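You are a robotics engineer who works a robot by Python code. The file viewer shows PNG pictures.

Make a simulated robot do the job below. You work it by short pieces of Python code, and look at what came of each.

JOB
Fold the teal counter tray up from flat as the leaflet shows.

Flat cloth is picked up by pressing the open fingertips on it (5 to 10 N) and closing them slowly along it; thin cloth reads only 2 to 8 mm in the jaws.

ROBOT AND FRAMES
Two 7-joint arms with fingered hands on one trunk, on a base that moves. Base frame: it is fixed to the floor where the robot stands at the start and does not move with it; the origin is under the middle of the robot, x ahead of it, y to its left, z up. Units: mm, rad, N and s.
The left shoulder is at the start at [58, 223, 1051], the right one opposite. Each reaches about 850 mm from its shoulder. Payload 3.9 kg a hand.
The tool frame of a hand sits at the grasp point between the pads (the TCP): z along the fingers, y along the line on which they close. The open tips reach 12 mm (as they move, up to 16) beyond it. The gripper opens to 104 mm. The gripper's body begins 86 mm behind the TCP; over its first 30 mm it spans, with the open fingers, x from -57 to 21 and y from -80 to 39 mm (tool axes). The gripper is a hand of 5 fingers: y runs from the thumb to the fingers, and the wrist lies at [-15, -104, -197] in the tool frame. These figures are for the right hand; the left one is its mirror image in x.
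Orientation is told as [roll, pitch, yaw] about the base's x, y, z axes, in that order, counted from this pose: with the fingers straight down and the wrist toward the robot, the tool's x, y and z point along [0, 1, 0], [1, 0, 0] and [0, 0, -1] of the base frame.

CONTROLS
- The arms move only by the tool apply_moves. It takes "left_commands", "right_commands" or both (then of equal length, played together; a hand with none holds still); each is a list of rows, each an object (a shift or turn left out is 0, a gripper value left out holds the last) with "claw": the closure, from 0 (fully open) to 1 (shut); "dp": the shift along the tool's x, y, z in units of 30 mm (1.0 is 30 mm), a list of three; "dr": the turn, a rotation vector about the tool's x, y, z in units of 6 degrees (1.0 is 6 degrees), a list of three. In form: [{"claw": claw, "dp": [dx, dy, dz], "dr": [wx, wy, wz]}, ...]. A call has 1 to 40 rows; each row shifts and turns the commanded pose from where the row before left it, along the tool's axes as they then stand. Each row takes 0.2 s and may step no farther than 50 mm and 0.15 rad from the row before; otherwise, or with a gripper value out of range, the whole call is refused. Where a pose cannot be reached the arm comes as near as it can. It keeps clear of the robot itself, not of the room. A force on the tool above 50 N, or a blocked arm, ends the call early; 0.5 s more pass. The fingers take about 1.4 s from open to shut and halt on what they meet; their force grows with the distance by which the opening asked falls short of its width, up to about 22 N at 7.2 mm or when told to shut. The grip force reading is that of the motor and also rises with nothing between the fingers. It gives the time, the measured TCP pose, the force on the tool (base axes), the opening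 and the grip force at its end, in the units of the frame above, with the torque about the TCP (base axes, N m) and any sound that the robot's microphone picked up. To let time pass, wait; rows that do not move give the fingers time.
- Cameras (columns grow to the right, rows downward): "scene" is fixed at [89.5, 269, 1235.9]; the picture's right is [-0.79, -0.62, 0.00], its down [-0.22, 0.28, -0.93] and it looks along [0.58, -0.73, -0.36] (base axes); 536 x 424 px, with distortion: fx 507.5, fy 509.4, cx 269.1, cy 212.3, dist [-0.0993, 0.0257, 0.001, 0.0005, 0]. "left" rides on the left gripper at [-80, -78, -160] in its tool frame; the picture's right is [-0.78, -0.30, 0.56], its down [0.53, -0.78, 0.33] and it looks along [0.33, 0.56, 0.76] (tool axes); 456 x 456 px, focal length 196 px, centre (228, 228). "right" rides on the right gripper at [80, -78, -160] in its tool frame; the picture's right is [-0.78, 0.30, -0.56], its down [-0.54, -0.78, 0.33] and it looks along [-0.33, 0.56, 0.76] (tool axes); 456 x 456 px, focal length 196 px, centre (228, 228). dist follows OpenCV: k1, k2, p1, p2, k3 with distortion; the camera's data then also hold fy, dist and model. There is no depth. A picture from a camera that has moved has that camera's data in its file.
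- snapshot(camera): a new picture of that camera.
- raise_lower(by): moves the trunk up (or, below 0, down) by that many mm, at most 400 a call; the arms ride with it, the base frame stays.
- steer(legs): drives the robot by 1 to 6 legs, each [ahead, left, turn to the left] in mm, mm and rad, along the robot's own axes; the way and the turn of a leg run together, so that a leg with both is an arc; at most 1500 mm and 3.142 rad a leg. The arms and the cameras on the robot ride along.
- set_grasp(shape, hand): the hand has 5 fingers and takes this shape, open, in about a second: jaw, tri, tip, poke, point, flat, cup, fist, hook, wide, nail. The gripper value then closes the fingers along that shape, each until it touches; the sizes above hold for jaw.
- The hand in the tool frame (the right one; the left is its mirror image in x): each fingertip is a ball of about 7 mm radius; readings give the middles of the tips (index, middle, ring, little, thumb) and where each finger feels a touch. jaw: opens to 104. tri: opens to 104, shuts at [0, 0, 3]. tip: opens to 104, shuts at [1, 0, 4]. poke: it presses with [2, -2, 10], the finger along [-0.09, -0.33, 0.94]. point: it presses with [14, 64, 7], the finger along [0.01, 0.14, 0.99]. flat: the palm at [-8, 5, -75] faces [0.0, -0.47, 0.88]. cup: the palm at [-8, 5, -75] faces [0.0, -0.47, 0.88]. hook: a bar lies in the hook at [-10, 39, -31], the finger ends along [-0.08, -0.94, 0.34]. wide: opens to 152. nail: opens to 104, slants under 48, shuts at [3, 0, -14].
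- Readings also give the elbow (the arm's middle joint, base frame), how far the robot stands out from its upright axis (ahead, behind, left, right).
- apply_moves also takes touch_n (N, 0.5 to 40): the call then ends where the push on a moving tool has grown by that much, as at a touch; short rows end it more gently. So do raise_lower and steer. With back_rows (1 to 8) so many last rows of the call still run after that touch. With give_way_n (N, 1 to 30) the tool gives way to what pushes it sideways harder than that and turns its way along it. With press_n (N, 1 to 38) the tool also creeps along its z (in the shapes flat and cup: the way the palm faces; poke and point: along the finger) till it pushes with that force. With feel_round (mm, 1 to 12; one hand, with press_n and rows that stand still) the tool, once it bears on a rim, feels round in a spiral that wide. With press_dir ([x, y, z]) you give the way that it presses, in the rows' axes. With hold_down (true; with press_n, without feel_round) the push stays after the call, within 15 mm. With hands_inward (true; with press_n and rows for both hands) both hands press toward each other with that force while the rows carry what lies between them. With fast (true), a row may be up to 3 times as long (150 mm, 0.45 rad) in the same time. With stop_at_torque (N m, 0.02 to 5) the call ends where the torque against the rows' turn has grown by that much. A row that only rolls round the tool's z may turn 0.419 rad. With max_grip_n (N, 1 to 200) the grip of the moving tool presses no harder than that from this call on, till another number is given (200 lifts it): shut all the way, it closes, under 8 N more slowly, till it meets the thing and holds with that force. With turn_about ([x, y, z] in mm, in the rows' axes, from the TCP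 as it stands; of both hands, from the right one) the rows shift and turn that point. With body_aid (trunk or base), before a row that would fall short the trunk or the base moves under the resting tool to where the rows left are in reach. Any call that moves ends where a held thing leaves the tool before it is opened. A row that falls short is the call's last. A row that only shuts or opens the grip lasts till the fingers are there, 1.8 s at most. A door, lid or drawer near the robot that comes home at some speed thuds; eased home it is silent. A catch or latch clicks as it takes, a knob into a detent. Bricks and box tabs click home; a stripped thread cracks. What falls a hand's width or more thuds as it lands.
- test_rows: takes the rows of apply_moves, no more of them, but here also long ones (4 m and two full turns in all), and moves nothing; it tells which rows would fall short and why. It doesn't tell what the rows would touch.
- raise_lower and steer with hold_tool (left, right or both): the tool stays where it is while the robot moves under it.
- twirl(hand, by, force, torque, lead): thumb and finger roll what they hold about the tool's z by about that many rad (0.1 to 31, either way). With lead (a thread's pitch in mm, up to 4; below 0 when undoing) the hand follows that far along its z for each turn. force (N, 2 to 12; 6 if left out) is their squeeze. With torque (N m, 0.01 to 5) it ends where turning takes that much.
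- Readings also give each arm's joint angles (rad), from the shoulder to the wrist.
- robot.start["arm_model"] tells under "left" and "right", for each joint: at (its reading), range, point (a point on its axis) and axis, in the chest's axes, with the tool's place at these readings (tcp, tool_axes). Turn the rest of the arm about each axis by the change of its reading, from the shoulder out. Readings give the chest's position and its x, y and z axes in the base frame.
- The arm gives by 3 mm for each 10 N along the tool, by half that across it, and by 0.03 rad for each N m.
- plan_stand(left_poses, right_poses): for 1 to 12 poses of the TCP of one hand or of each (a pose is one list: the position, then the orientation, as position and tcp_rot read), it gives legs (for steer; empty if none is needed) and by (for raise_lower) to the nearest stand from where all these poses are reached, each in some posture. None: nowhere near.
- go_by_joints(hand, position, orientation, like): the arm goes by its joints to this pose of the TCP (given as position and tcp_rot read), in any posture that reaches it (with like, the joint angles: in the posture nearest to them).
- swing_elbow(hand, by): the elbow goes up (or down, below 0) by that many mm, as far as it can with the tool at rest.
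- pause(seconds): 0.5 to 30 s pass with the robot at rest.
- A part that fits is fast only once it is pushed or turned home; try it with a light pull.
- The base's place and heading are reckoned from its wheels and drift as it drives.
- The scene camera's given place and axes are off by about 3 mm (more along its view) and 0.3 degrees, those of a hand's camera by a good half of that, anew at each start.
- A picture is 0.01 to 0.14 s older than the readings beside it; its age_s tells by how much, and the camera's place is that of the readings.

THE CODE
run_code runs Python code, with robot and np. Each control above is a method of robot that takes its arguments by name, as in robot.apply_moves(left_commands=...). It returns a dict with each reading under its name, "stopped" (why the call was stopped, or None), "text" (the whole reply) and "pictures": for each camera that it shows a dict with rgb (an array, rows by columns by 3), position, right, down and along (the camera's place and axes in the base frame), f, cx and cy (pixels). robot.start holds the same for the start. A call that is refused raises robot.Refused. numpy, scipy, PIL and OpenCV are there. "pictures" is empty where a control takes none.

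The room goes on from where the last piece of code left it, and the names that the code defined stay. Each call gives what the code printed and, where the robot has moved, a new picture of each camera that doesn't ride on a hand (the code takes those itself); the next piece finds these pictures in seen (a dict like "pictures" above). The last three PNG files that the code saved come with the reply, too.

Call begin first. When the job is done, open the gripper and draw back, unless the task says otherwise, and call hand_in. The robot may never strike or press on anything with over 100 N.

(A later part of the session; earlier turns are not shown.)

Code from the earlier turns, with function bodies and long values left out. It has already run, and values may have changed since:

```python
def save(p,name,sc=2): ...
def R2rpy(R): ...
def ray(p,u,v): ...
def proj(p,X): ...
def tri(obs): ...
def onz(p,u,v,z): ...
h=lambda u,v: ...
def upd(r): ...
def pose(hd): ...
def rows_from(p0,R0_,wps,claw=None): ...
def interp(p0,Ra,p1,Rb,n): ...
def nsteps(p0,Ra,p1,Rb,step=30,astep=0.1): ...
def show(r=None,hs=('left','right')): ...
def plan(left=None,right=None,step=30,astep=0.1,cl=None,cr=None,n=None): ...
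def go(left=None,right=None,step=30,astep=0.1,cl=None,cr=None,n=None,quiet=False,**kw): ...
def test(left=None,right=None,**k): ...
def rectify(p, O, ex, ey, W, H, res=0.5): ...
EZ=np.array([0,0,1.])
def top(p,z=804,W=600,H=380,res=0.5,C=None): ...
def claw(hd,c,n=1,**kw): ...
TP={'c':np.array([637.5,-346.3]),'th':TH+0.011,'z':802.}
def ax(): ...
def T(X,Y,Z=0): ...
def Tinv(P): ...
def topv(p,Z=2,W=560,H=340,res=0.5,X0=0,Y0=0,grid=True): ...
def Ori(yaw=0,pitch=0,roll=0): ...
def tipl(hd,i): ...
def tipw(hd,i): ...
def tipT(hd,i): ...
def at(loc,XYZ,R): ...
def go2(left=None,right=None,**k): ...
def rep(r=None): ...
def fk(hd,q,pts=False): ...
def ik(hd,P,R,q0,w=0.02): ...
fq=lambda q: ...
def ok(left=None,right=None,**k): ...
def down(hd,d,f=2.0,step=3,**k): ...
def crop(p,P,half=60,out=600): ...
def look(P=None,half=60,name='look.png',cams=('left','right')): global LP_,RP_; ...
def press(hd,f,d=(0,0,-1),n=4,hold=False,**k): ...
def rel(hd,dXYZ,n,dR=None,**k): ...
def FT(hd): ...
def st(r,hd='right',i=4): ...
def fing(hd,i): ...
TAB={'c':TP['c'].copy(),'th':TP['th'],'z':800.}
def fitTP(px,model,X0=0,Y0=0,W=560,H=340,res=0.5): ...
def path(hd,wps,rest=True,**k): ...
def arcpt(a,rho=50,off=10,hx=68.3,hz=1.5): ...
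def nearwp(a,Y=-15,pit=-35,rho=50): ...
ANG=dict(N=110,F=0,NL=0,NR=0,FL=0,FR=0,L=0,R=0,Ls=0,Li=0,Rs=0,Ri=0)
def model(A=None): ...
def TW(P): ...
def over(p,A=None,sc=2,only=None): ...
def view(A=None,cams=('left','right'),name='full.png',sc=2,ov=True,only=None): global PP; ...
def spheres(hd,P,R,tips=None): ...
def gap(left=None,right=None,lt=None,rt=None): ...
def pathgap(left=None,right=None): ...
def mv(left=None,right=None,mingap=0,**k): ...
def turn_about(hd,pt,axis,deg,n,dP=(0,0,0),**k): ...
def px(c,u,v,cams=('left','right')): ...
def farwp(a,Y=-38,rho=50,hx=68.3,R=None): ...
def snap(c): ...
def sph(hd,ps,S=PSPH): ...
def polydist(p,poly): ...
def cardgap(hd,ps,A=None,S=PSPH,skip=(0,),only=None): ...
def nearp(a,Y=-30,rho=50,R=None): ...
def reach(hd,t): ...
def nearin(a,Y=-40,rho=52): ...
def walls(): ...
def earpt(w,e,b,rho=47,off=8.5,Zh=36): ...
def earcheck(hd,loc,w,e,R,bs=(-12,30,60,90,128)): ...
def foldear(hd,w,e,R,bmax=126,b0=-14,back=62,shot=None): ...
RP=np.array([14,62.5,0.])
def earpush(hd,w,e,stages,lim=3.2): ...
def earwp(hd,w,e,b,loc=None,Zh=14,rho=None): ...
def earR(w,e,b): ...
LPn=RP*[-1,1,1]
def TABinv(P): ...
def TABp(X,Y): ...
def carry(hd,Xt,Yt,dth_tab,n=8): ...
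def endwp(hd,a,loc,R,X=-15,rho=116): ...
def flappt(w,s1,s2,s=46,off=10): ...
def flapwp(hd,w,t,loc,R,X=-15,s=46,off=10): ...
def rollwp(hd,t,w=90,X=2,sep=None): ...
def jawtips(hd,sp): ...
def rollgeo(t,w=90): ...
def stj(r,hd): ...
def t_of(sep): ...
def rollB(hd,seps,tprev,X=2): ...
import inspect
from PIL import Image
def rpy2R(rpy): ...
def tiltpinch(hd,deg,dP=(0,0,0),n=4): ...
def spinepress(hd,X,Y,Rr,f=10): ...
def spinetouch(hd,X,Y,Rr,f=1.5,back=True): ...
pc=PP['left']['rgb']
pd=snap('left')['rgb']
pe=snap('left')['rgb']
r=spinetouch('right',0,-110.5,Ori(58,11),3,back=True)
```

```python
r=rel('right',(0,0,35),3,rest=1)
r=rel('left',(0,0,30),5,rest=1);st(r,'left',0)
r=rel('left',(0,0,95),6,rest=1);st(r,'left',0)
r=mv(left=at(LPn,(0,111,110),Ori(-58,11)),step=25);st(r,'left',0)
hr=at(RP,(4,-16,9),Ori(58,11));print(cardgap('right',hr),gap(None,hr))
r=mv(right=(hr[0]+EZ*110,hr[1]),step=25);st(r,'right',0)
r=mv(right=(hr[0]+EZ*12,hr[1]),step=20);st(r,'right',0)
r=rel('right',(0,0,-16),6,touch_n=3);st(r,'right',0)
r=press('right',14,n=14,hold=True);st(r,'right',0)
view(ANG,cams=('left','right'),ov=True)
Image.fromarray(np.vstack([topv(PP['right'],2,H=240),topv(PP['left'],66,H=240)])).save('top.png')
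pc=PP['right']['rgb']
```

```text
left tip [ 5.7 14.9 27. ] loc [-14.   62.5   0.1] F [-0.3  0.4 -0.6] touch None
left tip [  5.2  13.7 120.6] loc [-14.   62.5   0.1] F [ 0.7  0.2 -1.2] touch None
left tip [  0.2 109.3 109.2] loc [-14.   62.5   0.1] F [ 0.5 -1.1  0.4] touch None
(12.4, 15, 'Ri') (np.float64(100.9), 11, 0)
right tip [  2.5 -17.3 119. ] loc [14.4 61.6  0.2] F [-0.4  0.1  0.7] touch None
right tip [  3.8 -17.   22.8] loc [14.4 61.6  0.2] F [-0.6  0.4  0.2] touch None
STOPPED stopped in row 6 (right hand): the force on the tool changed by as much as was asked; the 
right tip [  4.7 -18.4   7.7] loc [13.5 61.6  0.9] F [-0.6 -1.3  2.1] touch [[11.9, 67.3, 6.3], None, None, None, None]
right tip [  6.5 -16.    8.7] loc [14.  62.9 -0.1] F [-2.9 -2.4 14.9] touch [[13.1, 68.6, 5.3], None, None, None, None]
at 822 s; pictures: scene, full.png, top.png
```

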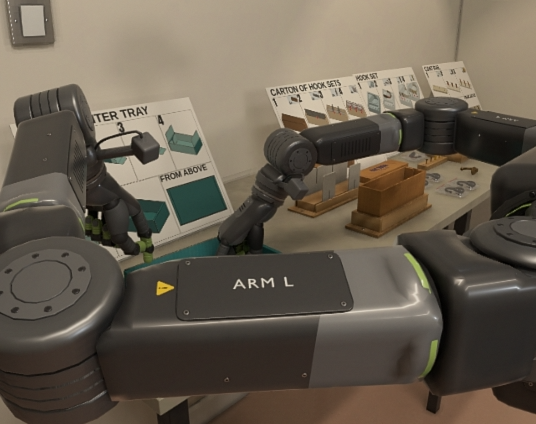

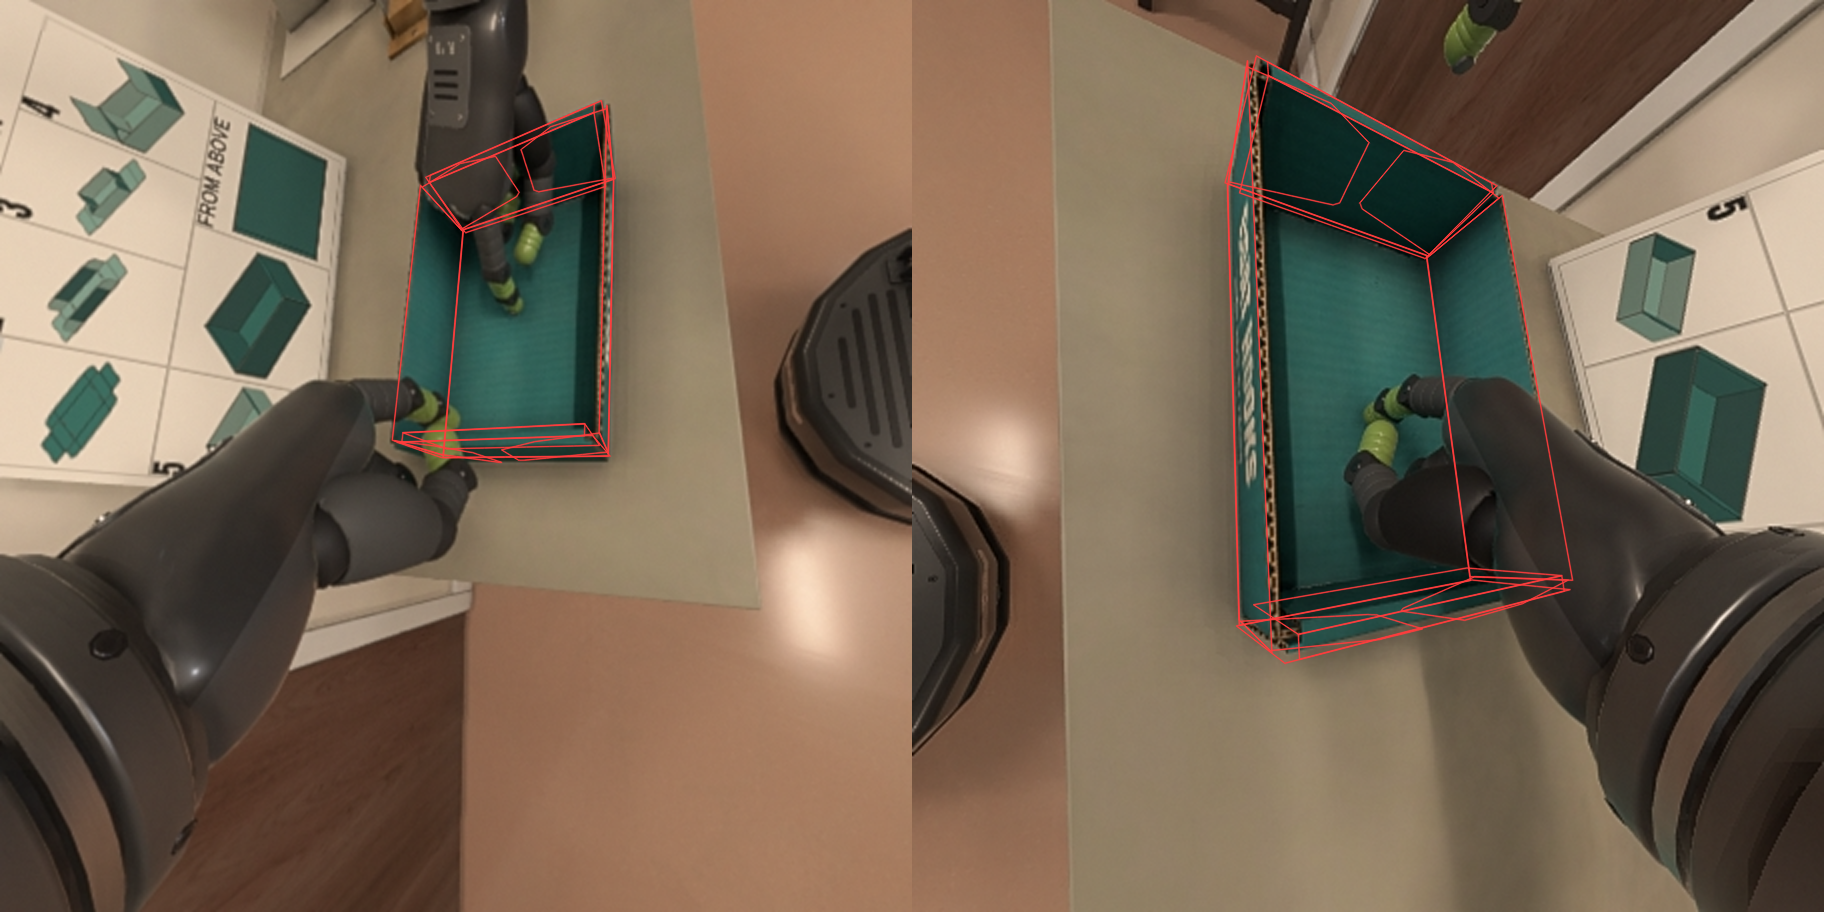

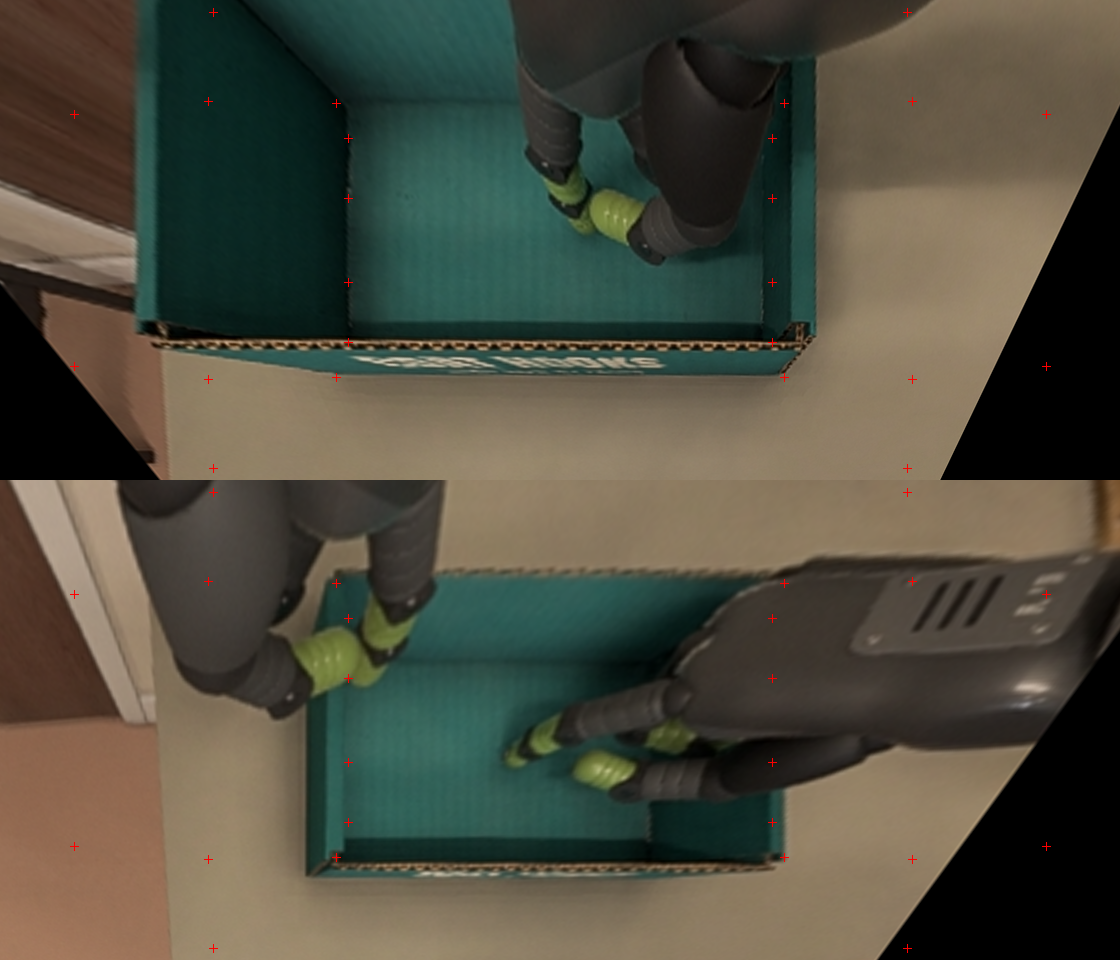

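```python
r=spinetouch('left',0,111.5,Ori(-58,11),2,back=False)
for k in range(5):
    r=rel('left',(0,0,-1.8),3,rest=1);st(r,'left',0)
    P,R=pose('left');nt=Tinv(P+R@np.array(LPn));print('  nominal',nt)
    if FT('left')[2]>9 or nt[2]<69: break
pd=snap('right')['rgb']
r=rel('left',(0,0,18),6,rest=1);st(r,'left',0)
pe=snap('right')['rgb']
Image.fromarray(np.hstack([x_[85:145,165:265] for x_ in (pc,pd,pe)])).resize((1800,360),Image.LANCZOS).save('z.png')
```

```text
left tip [ -0.7 111.2  80.4] loc [-14.   62.5   0.1] F [ 0.  -0.2 -0.6] touch None
STOPPED stopped in row 13 (left hand): the force on the tool changed by as much as was asked; the 
left tip [ -1.6 111.3  72.9] loc [-14.   62.5   0.1] F [0.9 0.3 0.7] touch [[-10.2, 68.6, 5.2], None, None, None, None]
nominal tip [ -1.6 111.2  73. ] [array([  4.3, 109. ,  66.7])]
left tip [ -1.9 110.8  73. ] loc [-14.3  62.5   0. ] F [-0.4  1.8  3.1] touch [[-11.1, 68.5, 4.8], None, None, None, None]
  nominal [ -1.7 110.9  73. ]
left tip [ -2.2 111.2  72.9] loc [-14.9  61.8  -0.1] F [-1.4  1.9  6.4] touch [[-11.1, 69.6, 4.3], None, None, None, None]
  nominal [ -1.1 111.1  72.6]
left tip [ -2.  111.2  72.8] loc [-14.9  61.8  -0.1] F [-2.   2.1  8.5] touch [[-11.4, 68.6, 5.1], None, None, None, None]
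  nominal [ -0.9 111.1  72.5]
left tip [ -0.8 109.6  71.9] loc [-13.7  62.7   0.4] F [-2.   4.  11.4] touch [[-11.2, 68.9, 5.1], None, None, None, None]
  nominal [ -1.1 109.5  72.3]
left tip [ -1.4 110.7  83.3] loc [-14.1  62.3  -0.6] F [ 0.2 -1.1 -0.3] touch None
at 835 s; pictures: scene, z.png
```

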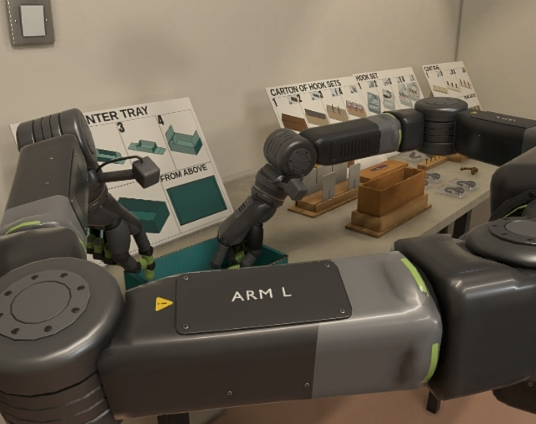

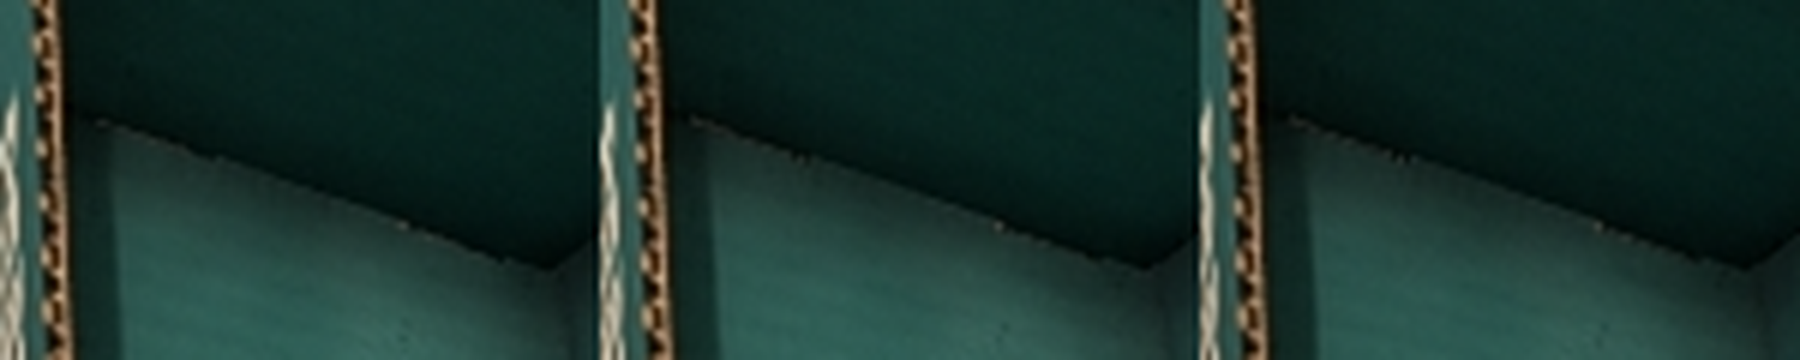

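```python
TP['c']=T(1.2,1.2)[:2]
Rl=Ori(-75,8)
def wallview(name='top.png'):
    view(ANG,cams=('left','right'),ov=False)
    Image.fromarray(np.vstack([topv(PP['right'],63,H=240),topv(PP['left'],63,H=240)])).save(name)
for X in (-92,-76,92,76):
    ps=at(LPn,(X,55,54),Rl);print(X,gap(ps),cardgap('left',ps),reach('left',ps)[1])
pl=snap('left');Image.fromarray(topv(pl,0,H=440)).save('top.png')
```

```text
-92 (np.float64(88.8), 2, 0) (12.2, 1, 'N') 0.0
-76 (np.float64(80.9), 2, 0) (1.7, 1, 'N') 0.0
92 (np.float64(83.0), 0, 4) (10.6, 1, 'F') 0.001
76 (np.float64(74.2), 0, 4) (1.7, 1, 'F') 0.001
at 835 s; pictures: top.png
```

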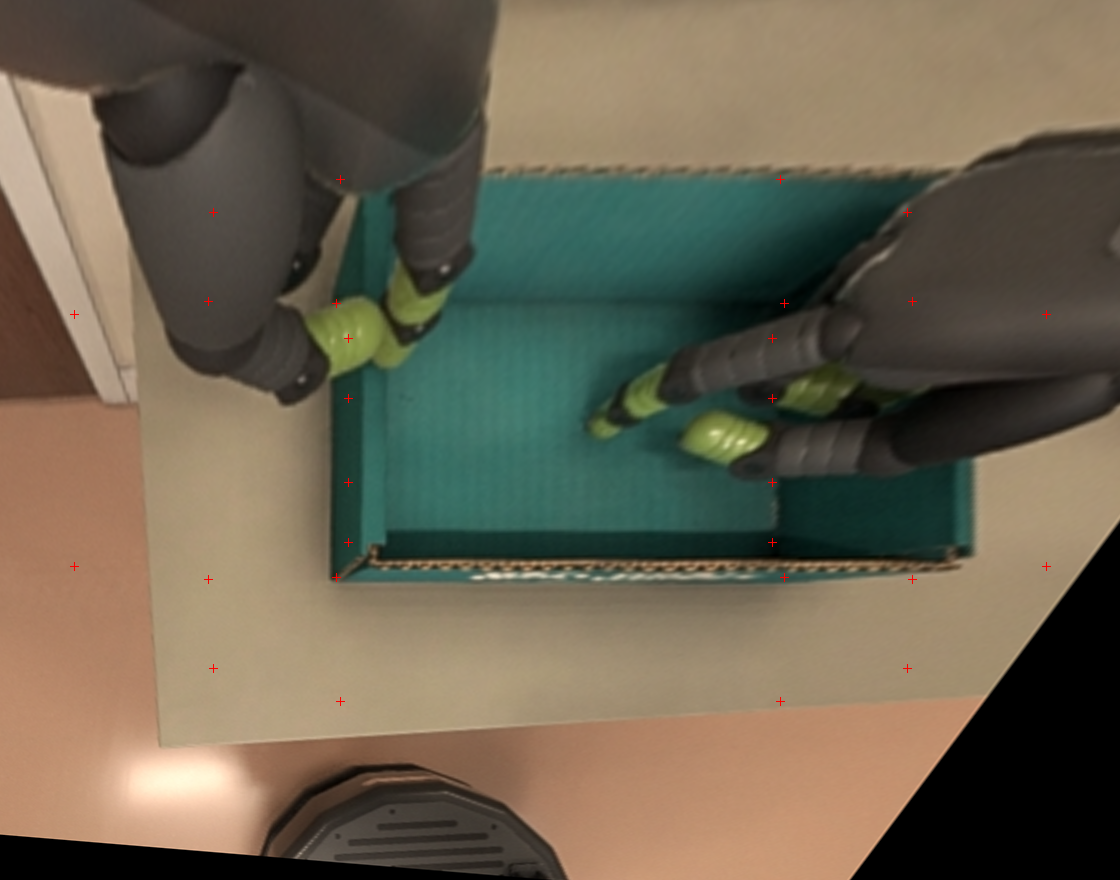

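```python
def nudge(sg,Y=50):
    r=mv(left=at(LPn,(sg*92,Y,100),Rl),step=25)
    r=mv(left=at(LPn,(sg*92,Y,54),Rl),step=20);st(r,'left',0)
    r=rel('left',(-sg*12,0,0),6,rest=1);st(r,'left',0)
    r=rel('left',(-sg*5.5,0,0),8,touch_n=3);st(r,'left',0)
    p=snap('right')
    r=rel('left',(sg*18,0,0),8,rest=1);st(r,'left',0)
    r=mv(left=at(LPn,(sg*92,Y,100),Rl),step=25)
    return p
pa=snap('right')
r=rel('left',(0,0,18),2)
pb=nudge(-1)
pc2=nudge(1)
pe=snap('right')
Image.fromarray(np.vstack([topv(x_,63,H=200,W=300,grid=False) for x_ in (pa,pb,pc2,pe)])).save('top.png')
```

```text
left tip [-91.4  49.1  54.9] loc [-14.1  62.3  -0.6] F [ 0.7 -0.8  0.2] touch None
left tip [-80.9  47.7  52.9] loc [-14.6  63.4   0.4] F [-0.6  0.3  0. ] touch [[-8.2, 63.0, -10.1], None, None, None, None]
left tip [-77.5  49.   53.1] loc [-13.8  62.1   0.1] F [-3.9  0.4 -0.5] touch [[-8.7, 62.1, -10.4], None, None, None, None]
left tip [-94.5  48.4  52.3] loc [-14.6  62.9  -0.6] F [ 0.4  0.3 -0.2] touch None
left tip [90.3 49.2 54.6] loc [-14.6  62.9  -0.6] F [ 0.2  0.1 -0.5] touch None
left tip [80.1 47.9 56.8] loc [-14.6  62.9  -0.6] F [ 3.4  0.5 -0.7] touch [[-18.7, 59.4, -8.1], None, None, None, None]
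left tip [76.7 49.3 57.2] loc [-12.8  61.9  -1.4] F [ 4.7  0.3 -0.3] touch [[-17.9, 59.9, -6.1], None, None, None, None]
left tip [91.8 47.7 55.7] loc [-14.2  62.6   0.3] F [ 0.4 -0.8  0.4] touch None
at 861 s; pictures: scene, top.png
```

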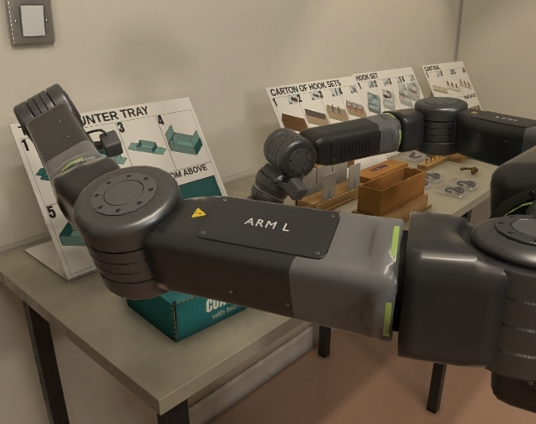

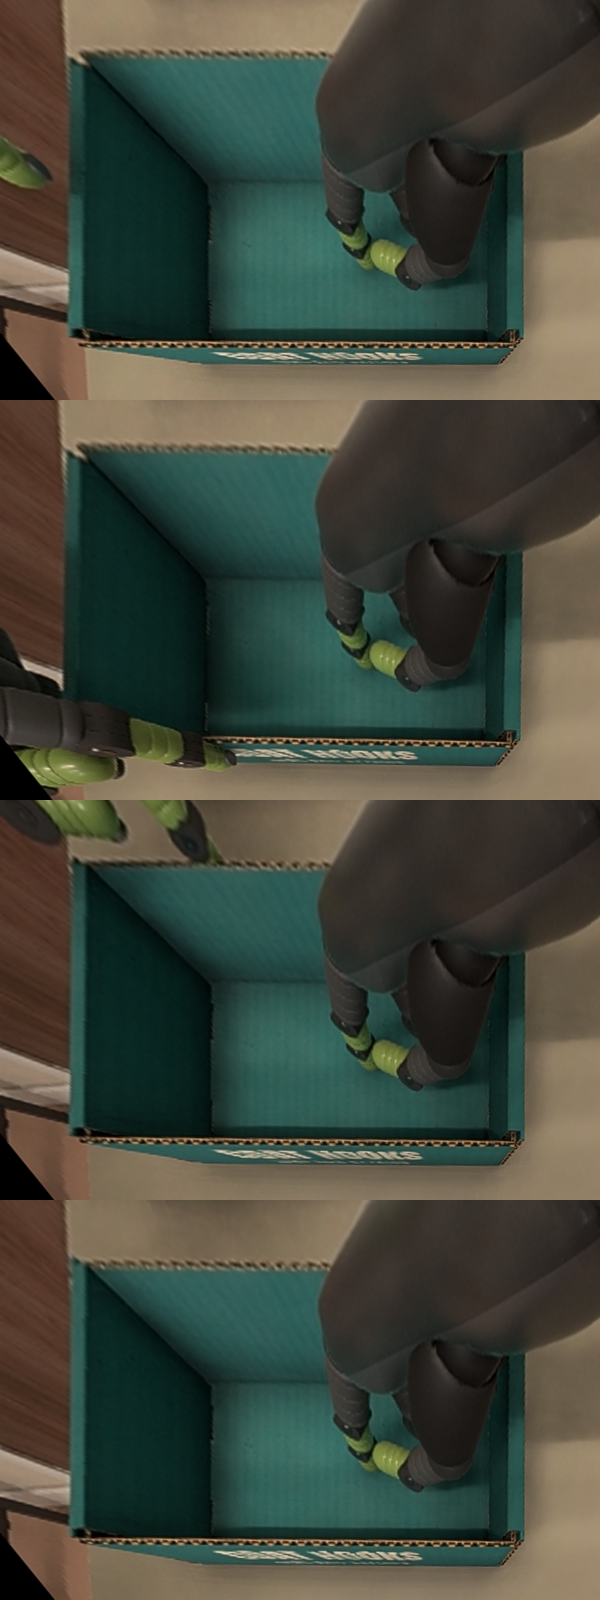

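```python
ANG.update(N=90,F=89)
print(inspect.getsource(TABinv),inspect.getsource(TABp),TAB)
r=mv(left=at(LPn,(0,130,150),Ori(-58,11)),step=25);st(r,'left',0)
print('tray in table frame',TABinv(T(0,0,0)),np.degrees(TP['th']-TAB['th']))
# nearest other things
pr=snap('right');pl=snap('left')
Image.fromarray(topv(pl,0,W=900,H=500,res=1.0,Y0=-200,X0=60,grid=False)).save('top.png')
```

```text
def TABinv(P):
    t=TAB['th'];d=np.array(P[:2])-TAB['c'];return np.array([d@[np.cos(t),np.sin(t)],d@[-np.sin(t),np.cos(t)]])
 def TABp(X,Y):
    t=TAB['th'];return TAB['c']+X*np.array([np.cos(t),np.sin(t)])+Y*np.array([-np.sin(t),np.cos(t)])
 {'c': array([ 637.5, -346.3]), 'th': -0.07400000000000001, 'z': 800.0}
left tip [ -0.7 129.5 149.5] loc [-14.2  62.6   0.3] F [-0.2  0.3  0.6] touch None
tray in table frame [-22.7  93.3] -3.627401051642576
at 864 s; pictures: scene, top.png
```

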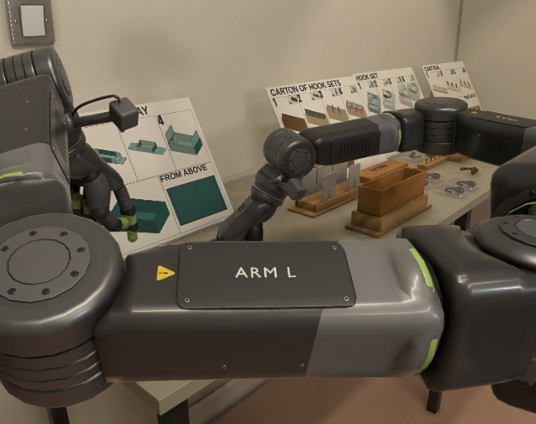

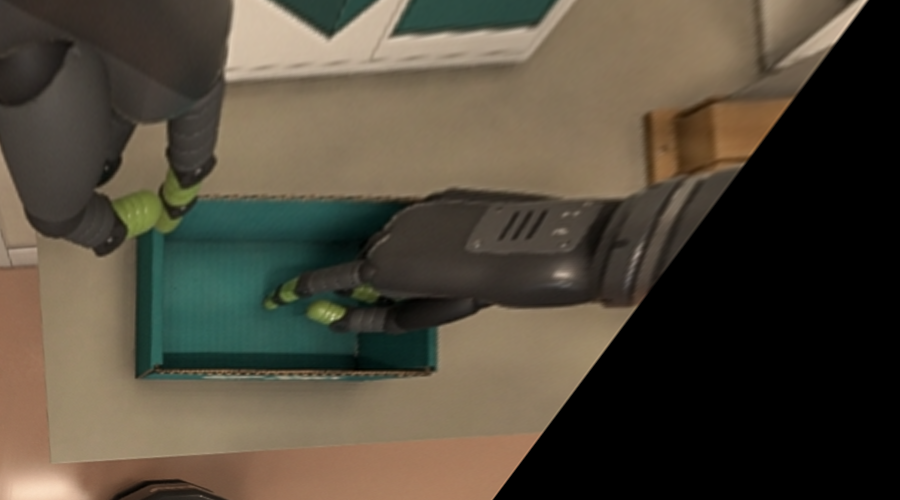

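```python
d=np.r_[TAB['c']-TP['c'],0];ex,ey=ax();dXY=(d@ex,d@ey);print(dXY)
P,R=pose('right');print(reach('right',(P+d,R)))
r=press('right',5,n=8);st(r,'right',0)
s0=tipT('right',0)
r=rel('right',(dXY[0],dXY[1],0),20,press_n=5,rest=1);st(r,'right',0)
s1=tipT('right',0);print(s1-s0)
TP['c']=T(*(s1-s0)[:2])[:2]
view(ANG,cams=('left','right'),ov=True)
```

```text
(np.float64(28.53239333352415), np.float64(-91.6883519672649))
([1.74, 0.53, -1.64, 1.52, 1.56, -1.01, 0.04], np.float64(0.0))
right tip [  4.3 -17.4   8.1] loc [13.6 61.7 -0.2] F [1.4 1.2 5.8] touch [[14.7, 67.8, 5.0], None, None, None, None]
right tip [  32.1 -108.4    8.1] loc [13.6 62.9  0.8] F [-0.1  1.2  4.9] touch [[13.4, 68.4, 4.7], None, [-29.3, -12.5, -43.0], None, None]
[ 27.8 -91.    0. ]
at 871 s; pictures: scene, full.png
```

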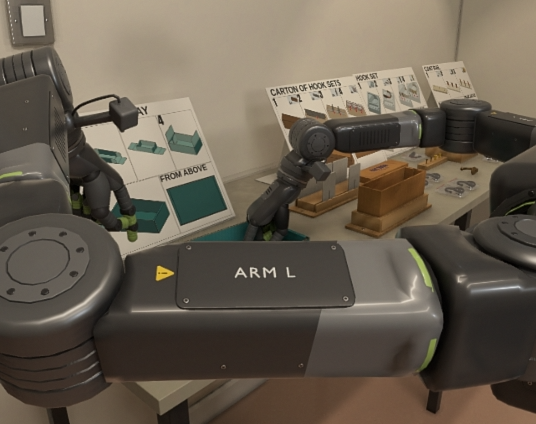

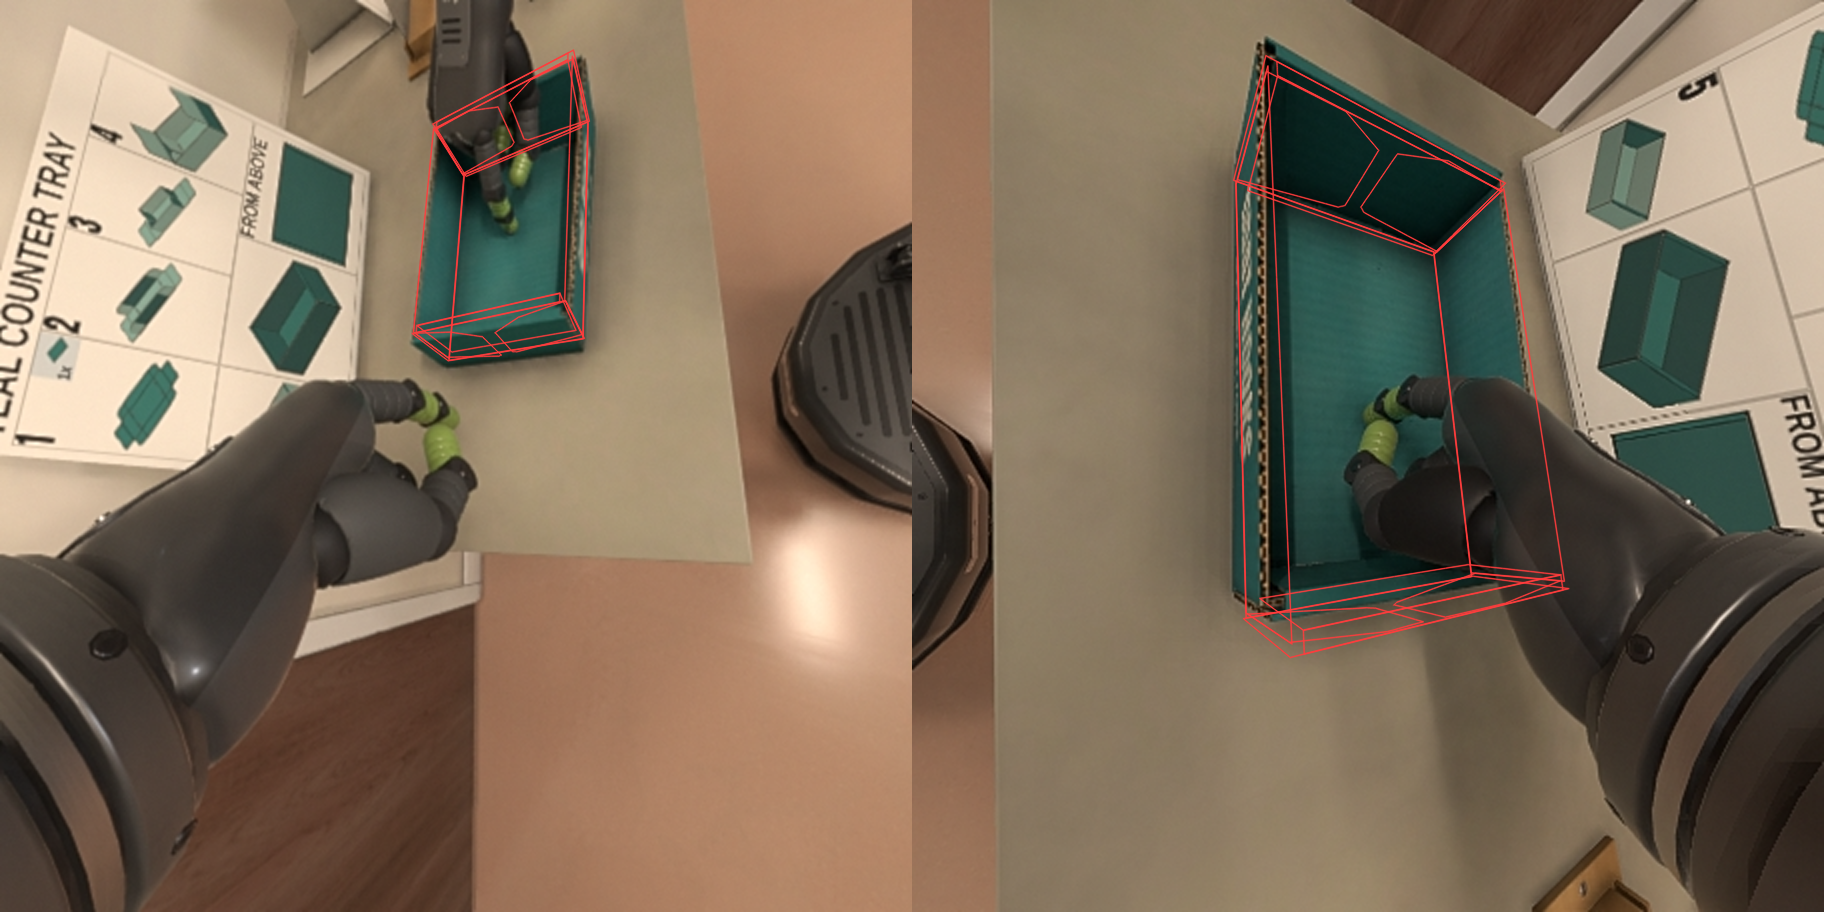

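```python
r=rel('right',(0,3,30),6,rest=1);st(r,'right',0)
r=rel('right',(0,0,90),6,rest=1);st(r,'right',0)
view(ANG,cams=('left','right'),ov=False)
Image.fromarray(np.vstack([topv(PP['right'],2,H=240),topv(PP['left'],2,H=240),topv(PP['right'],64,H=240)])).save('top.png')
```

```text
right tip [  3.1 -15.9  36.1] loc [14.  62.3 -0.2] F [ 0.6  0.1 -0.4] touch None
right tip [  4.3 -17.4 126.3] loc [14.  62.3 -0.2] F [-0.   0.1  0.5] touch None
at 874 s; pictures: scene, full.png, top.png
```

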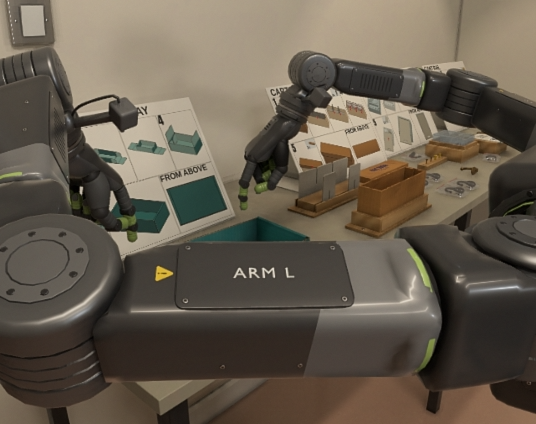

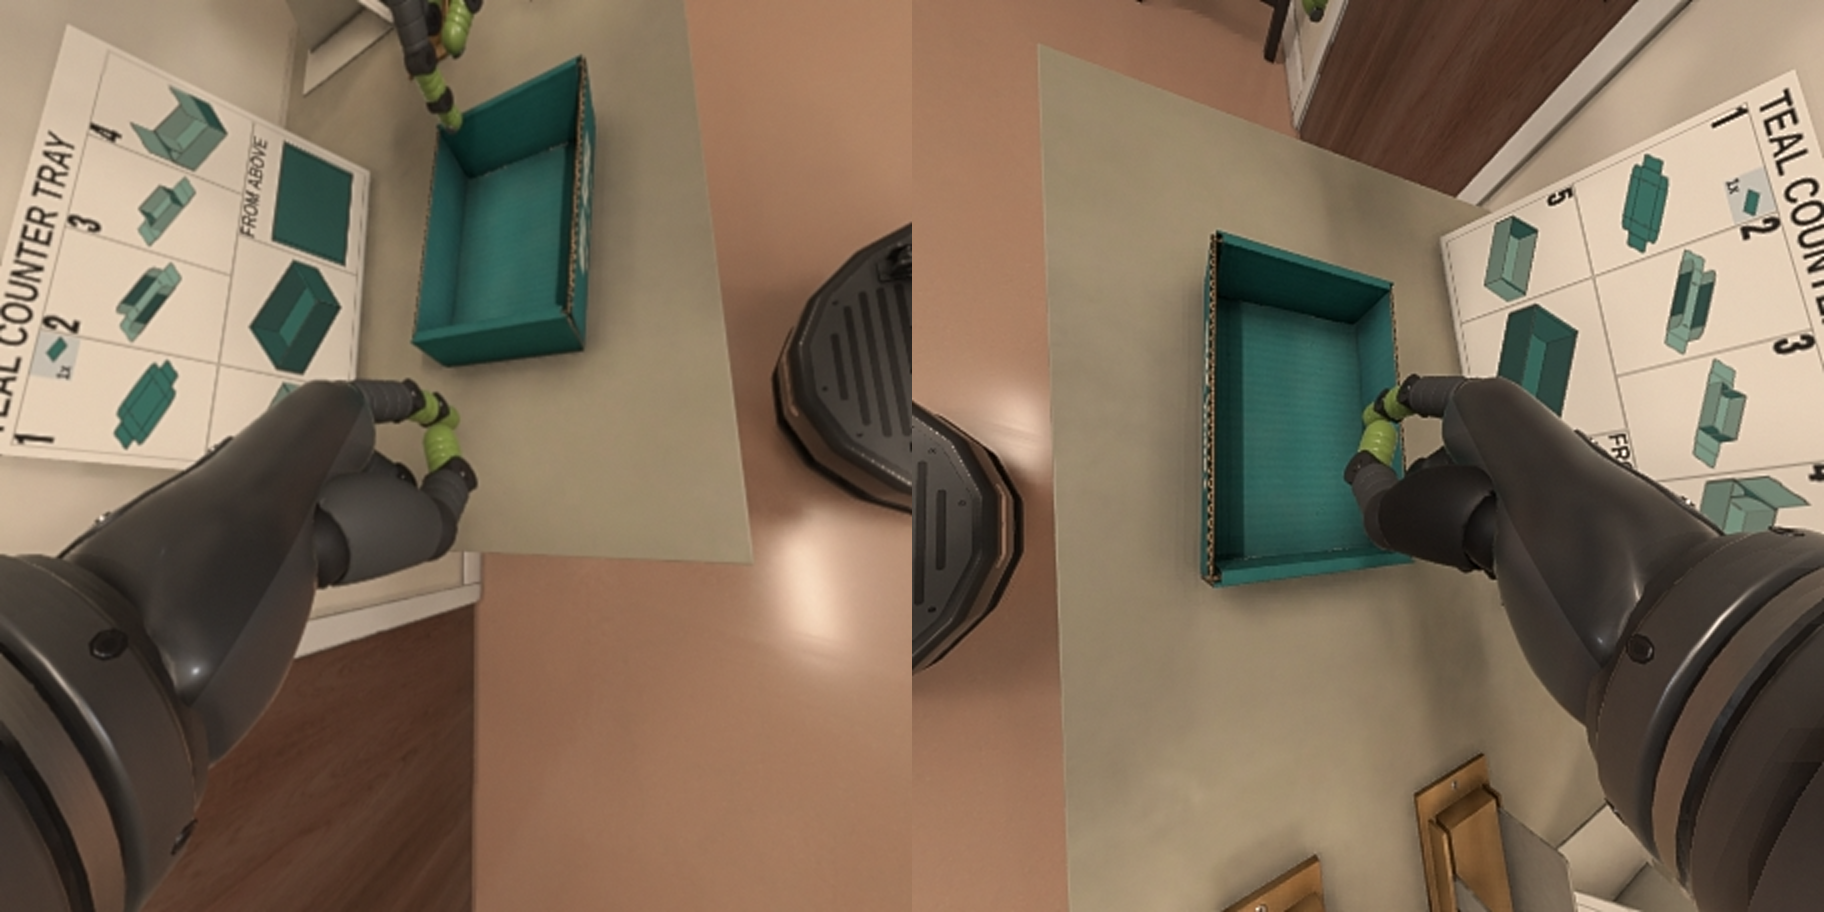

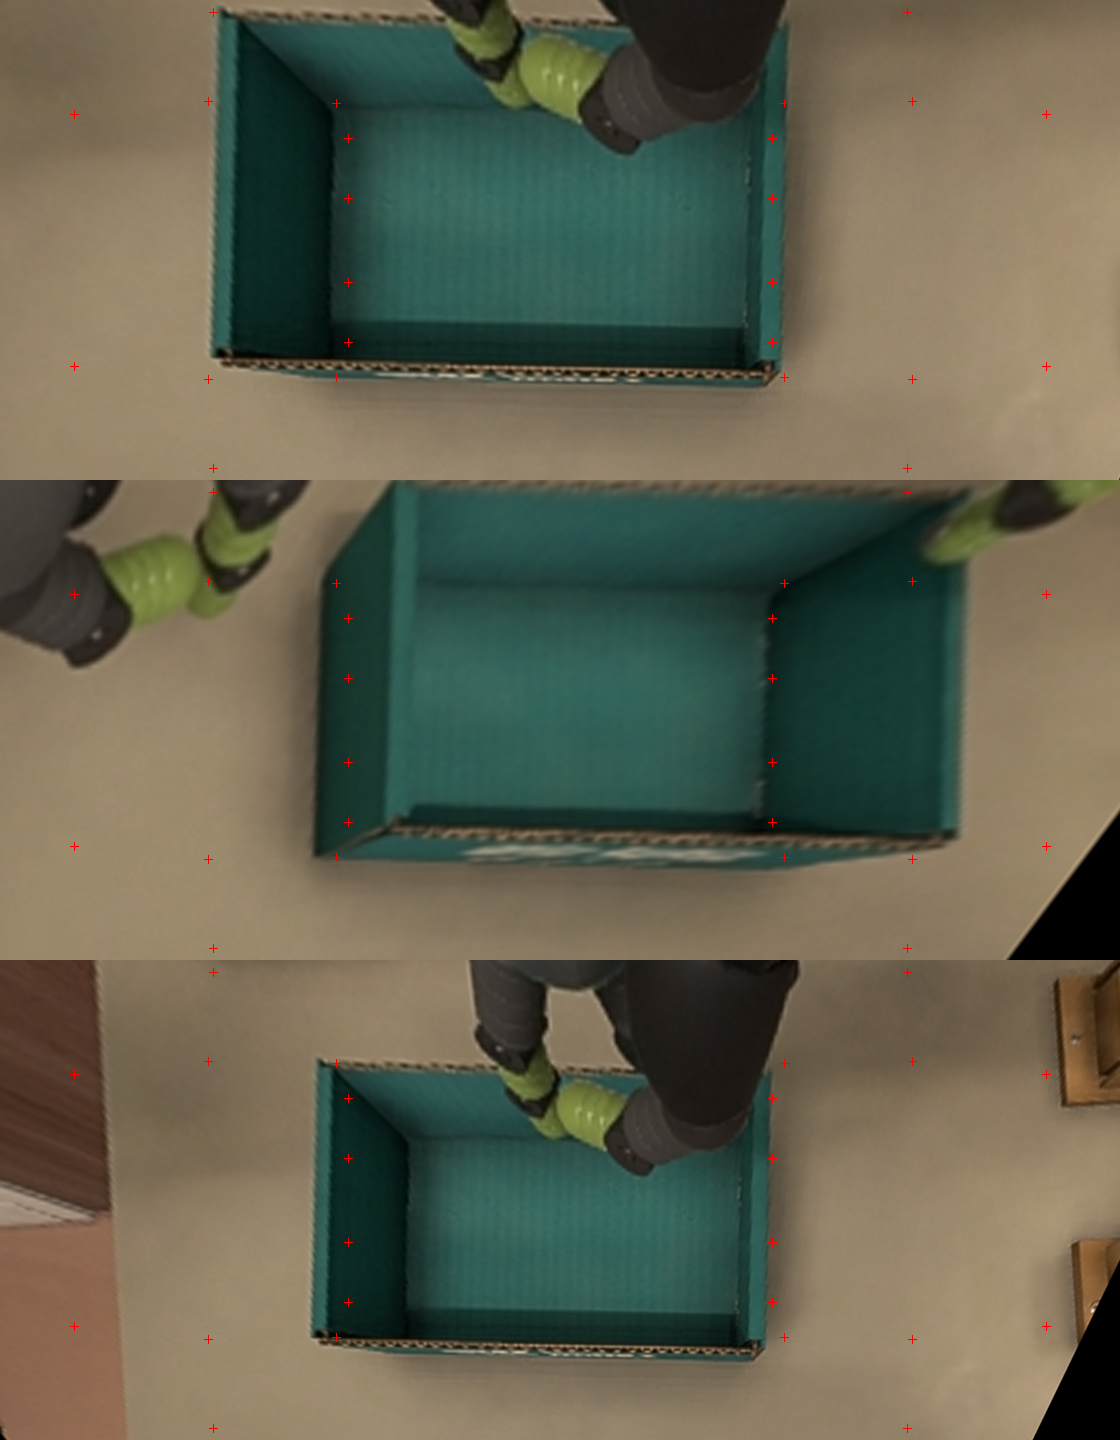

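```python
fitTP([(319,100),(311,376),(766,390),(773,112)],[(69.5,113.7),(-69.5,113.7),(-69.5,-113.7),(69.5,-113.7)],H=240)
r=mv(right=at(RP,(0,-109.5,110),Ori(58,11)),step=25)
r=spinetouch('right',0,-109.5,Ori(58,11),3,back=True)
r=rel('right',(0,0,50),3,rest=1)
r=mv(left=at(LPn,(0,110,110),Ori(-58,11)),step=25)
r=spinetouch('left',0,110,Ori(-58,11),3,back=True)
r=rel('left',(0,0,50),3,rest=1)
view(ANG,cams=('left','right'),ov=False)
```

```text
shift [-2.2  8.9] rot deg -1.61 res [0.4 0.5 0.2 0.2]
right tip [  -0.3 -110.    81. ] loc [14.  62.3 -0.2] F [-0.5  0.1  0.3] touch None
STOPPED stopped in row 14 (right hand): the force on the tool changed by as much as was asked; the
right tip [   0.8 -110.8   72.9] loc [14.  62.3 -0.2] F [-0.1 -0.9  1.1] touch [[12.4, 64.5, 5.8], None, None, None, None]
nominal tip [   0.9 -110.7   72.7] [array([   2.8, -110.8,   66.6])]
right tip [  -1.3 -110.4   86.8] loc [14.  62.3 -0.2] F [0.7 0.7 0.1] touch None
left tip [ -0.9 108.9  80.4] loc [-14.2  62.6   0.3] F [-0.3 -0.2  0.4] touch None
STOPPED stopped in row 13 (left hand): the force on the tool changed by as much as was asked; the 
left tip [  0.4 109.2  72.2] loc [-14.2  62.6   0.3] F [0.5 0.8 0.3] touch [[-11.6, 67.6, 5.8], None, None, None, None]
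nominal tip [  0.5 109.3  72.5] [array([  4.6, 107.3,  65.8])]
left tip [ -0.1 111.2  89. ] loc [-14.3  61.8  -0.6] F [-0.4  0.5 -0.2] touch None
at 895 s; pictures: scene, full.png
```

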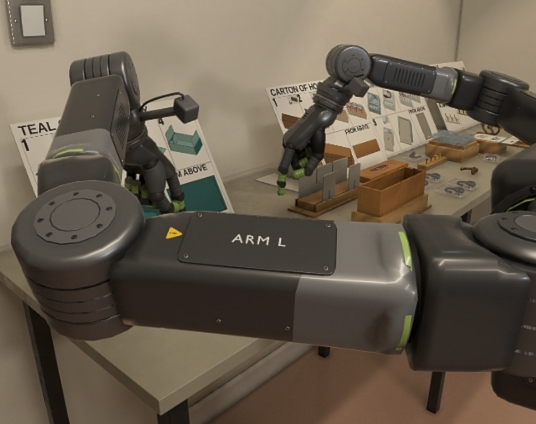

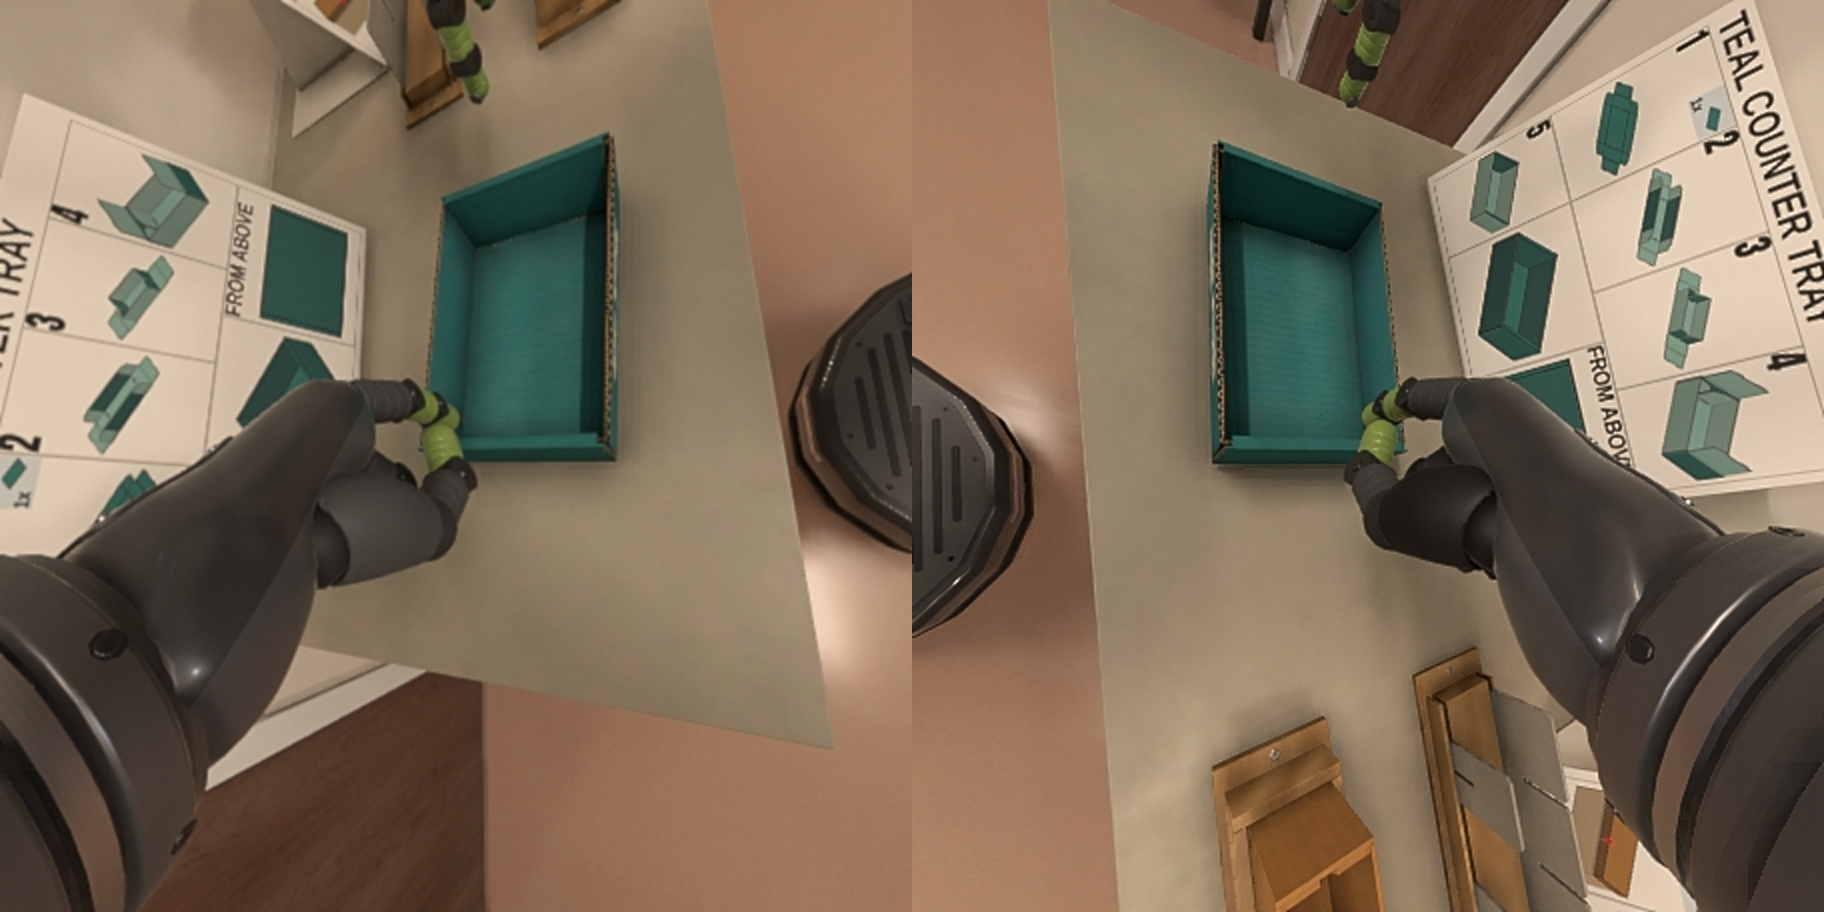

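```python
Lp=at(LPn,(-130,170,200),Ori(-50,11));Rp=at(RP,(-130,-150,200),Ori(50,11))
print(reach('left',Lp),reach('right',Rp))
r=mv(left=Lp,right=Rp,step=25)
r=upd(robot.set_grasp(shape='jaw',hand='left'));r=upd(robot.set_grasp(shape='jaw',hand='right'))
r=upd(robot.apply_moves(left_commands=[{'claw':0.0}]*2,right_commands=[{'claw':0.0}]*2))
r=upd(robot.pause(seconds=8));stj(r,'left');stj(r,'right')
view(ANG,cams=('left','right'),ov=False)
s_now=snap('scene')['rgb'];s_0=robot.start['pictures']['scene']['rgb']
Image.fromarray(np.hstack([s_0,s_now])).resize((1608,636),Image.LANCZOS).save('z.png')
```

```text
([1.85, 1.11, -1.14, 1.88, 1.85, -1.61, -0.1], np.float64(0.0)) ([2.09, 0.98, -1.39, 2.09, 1.82, -1.45, 0.38], np.float64(0.0))
mid [-114.5  187.4  195.9] thb [-195.9  268.5  219.4] F [ 0.6 -0.9  0.2] w 103.8 g 0.1 tch None hold [0.6 0.2 0. ]
mid [-110.8 -169.6  196.4] thb [-194.3 -251.6  221.9] F [0.6 0.2 0. ] w 98.0 g 0.1 tch None hold [ 0.6 -0.9  0.2]
at 909 s; pictures: scene, full.png, z.png
```

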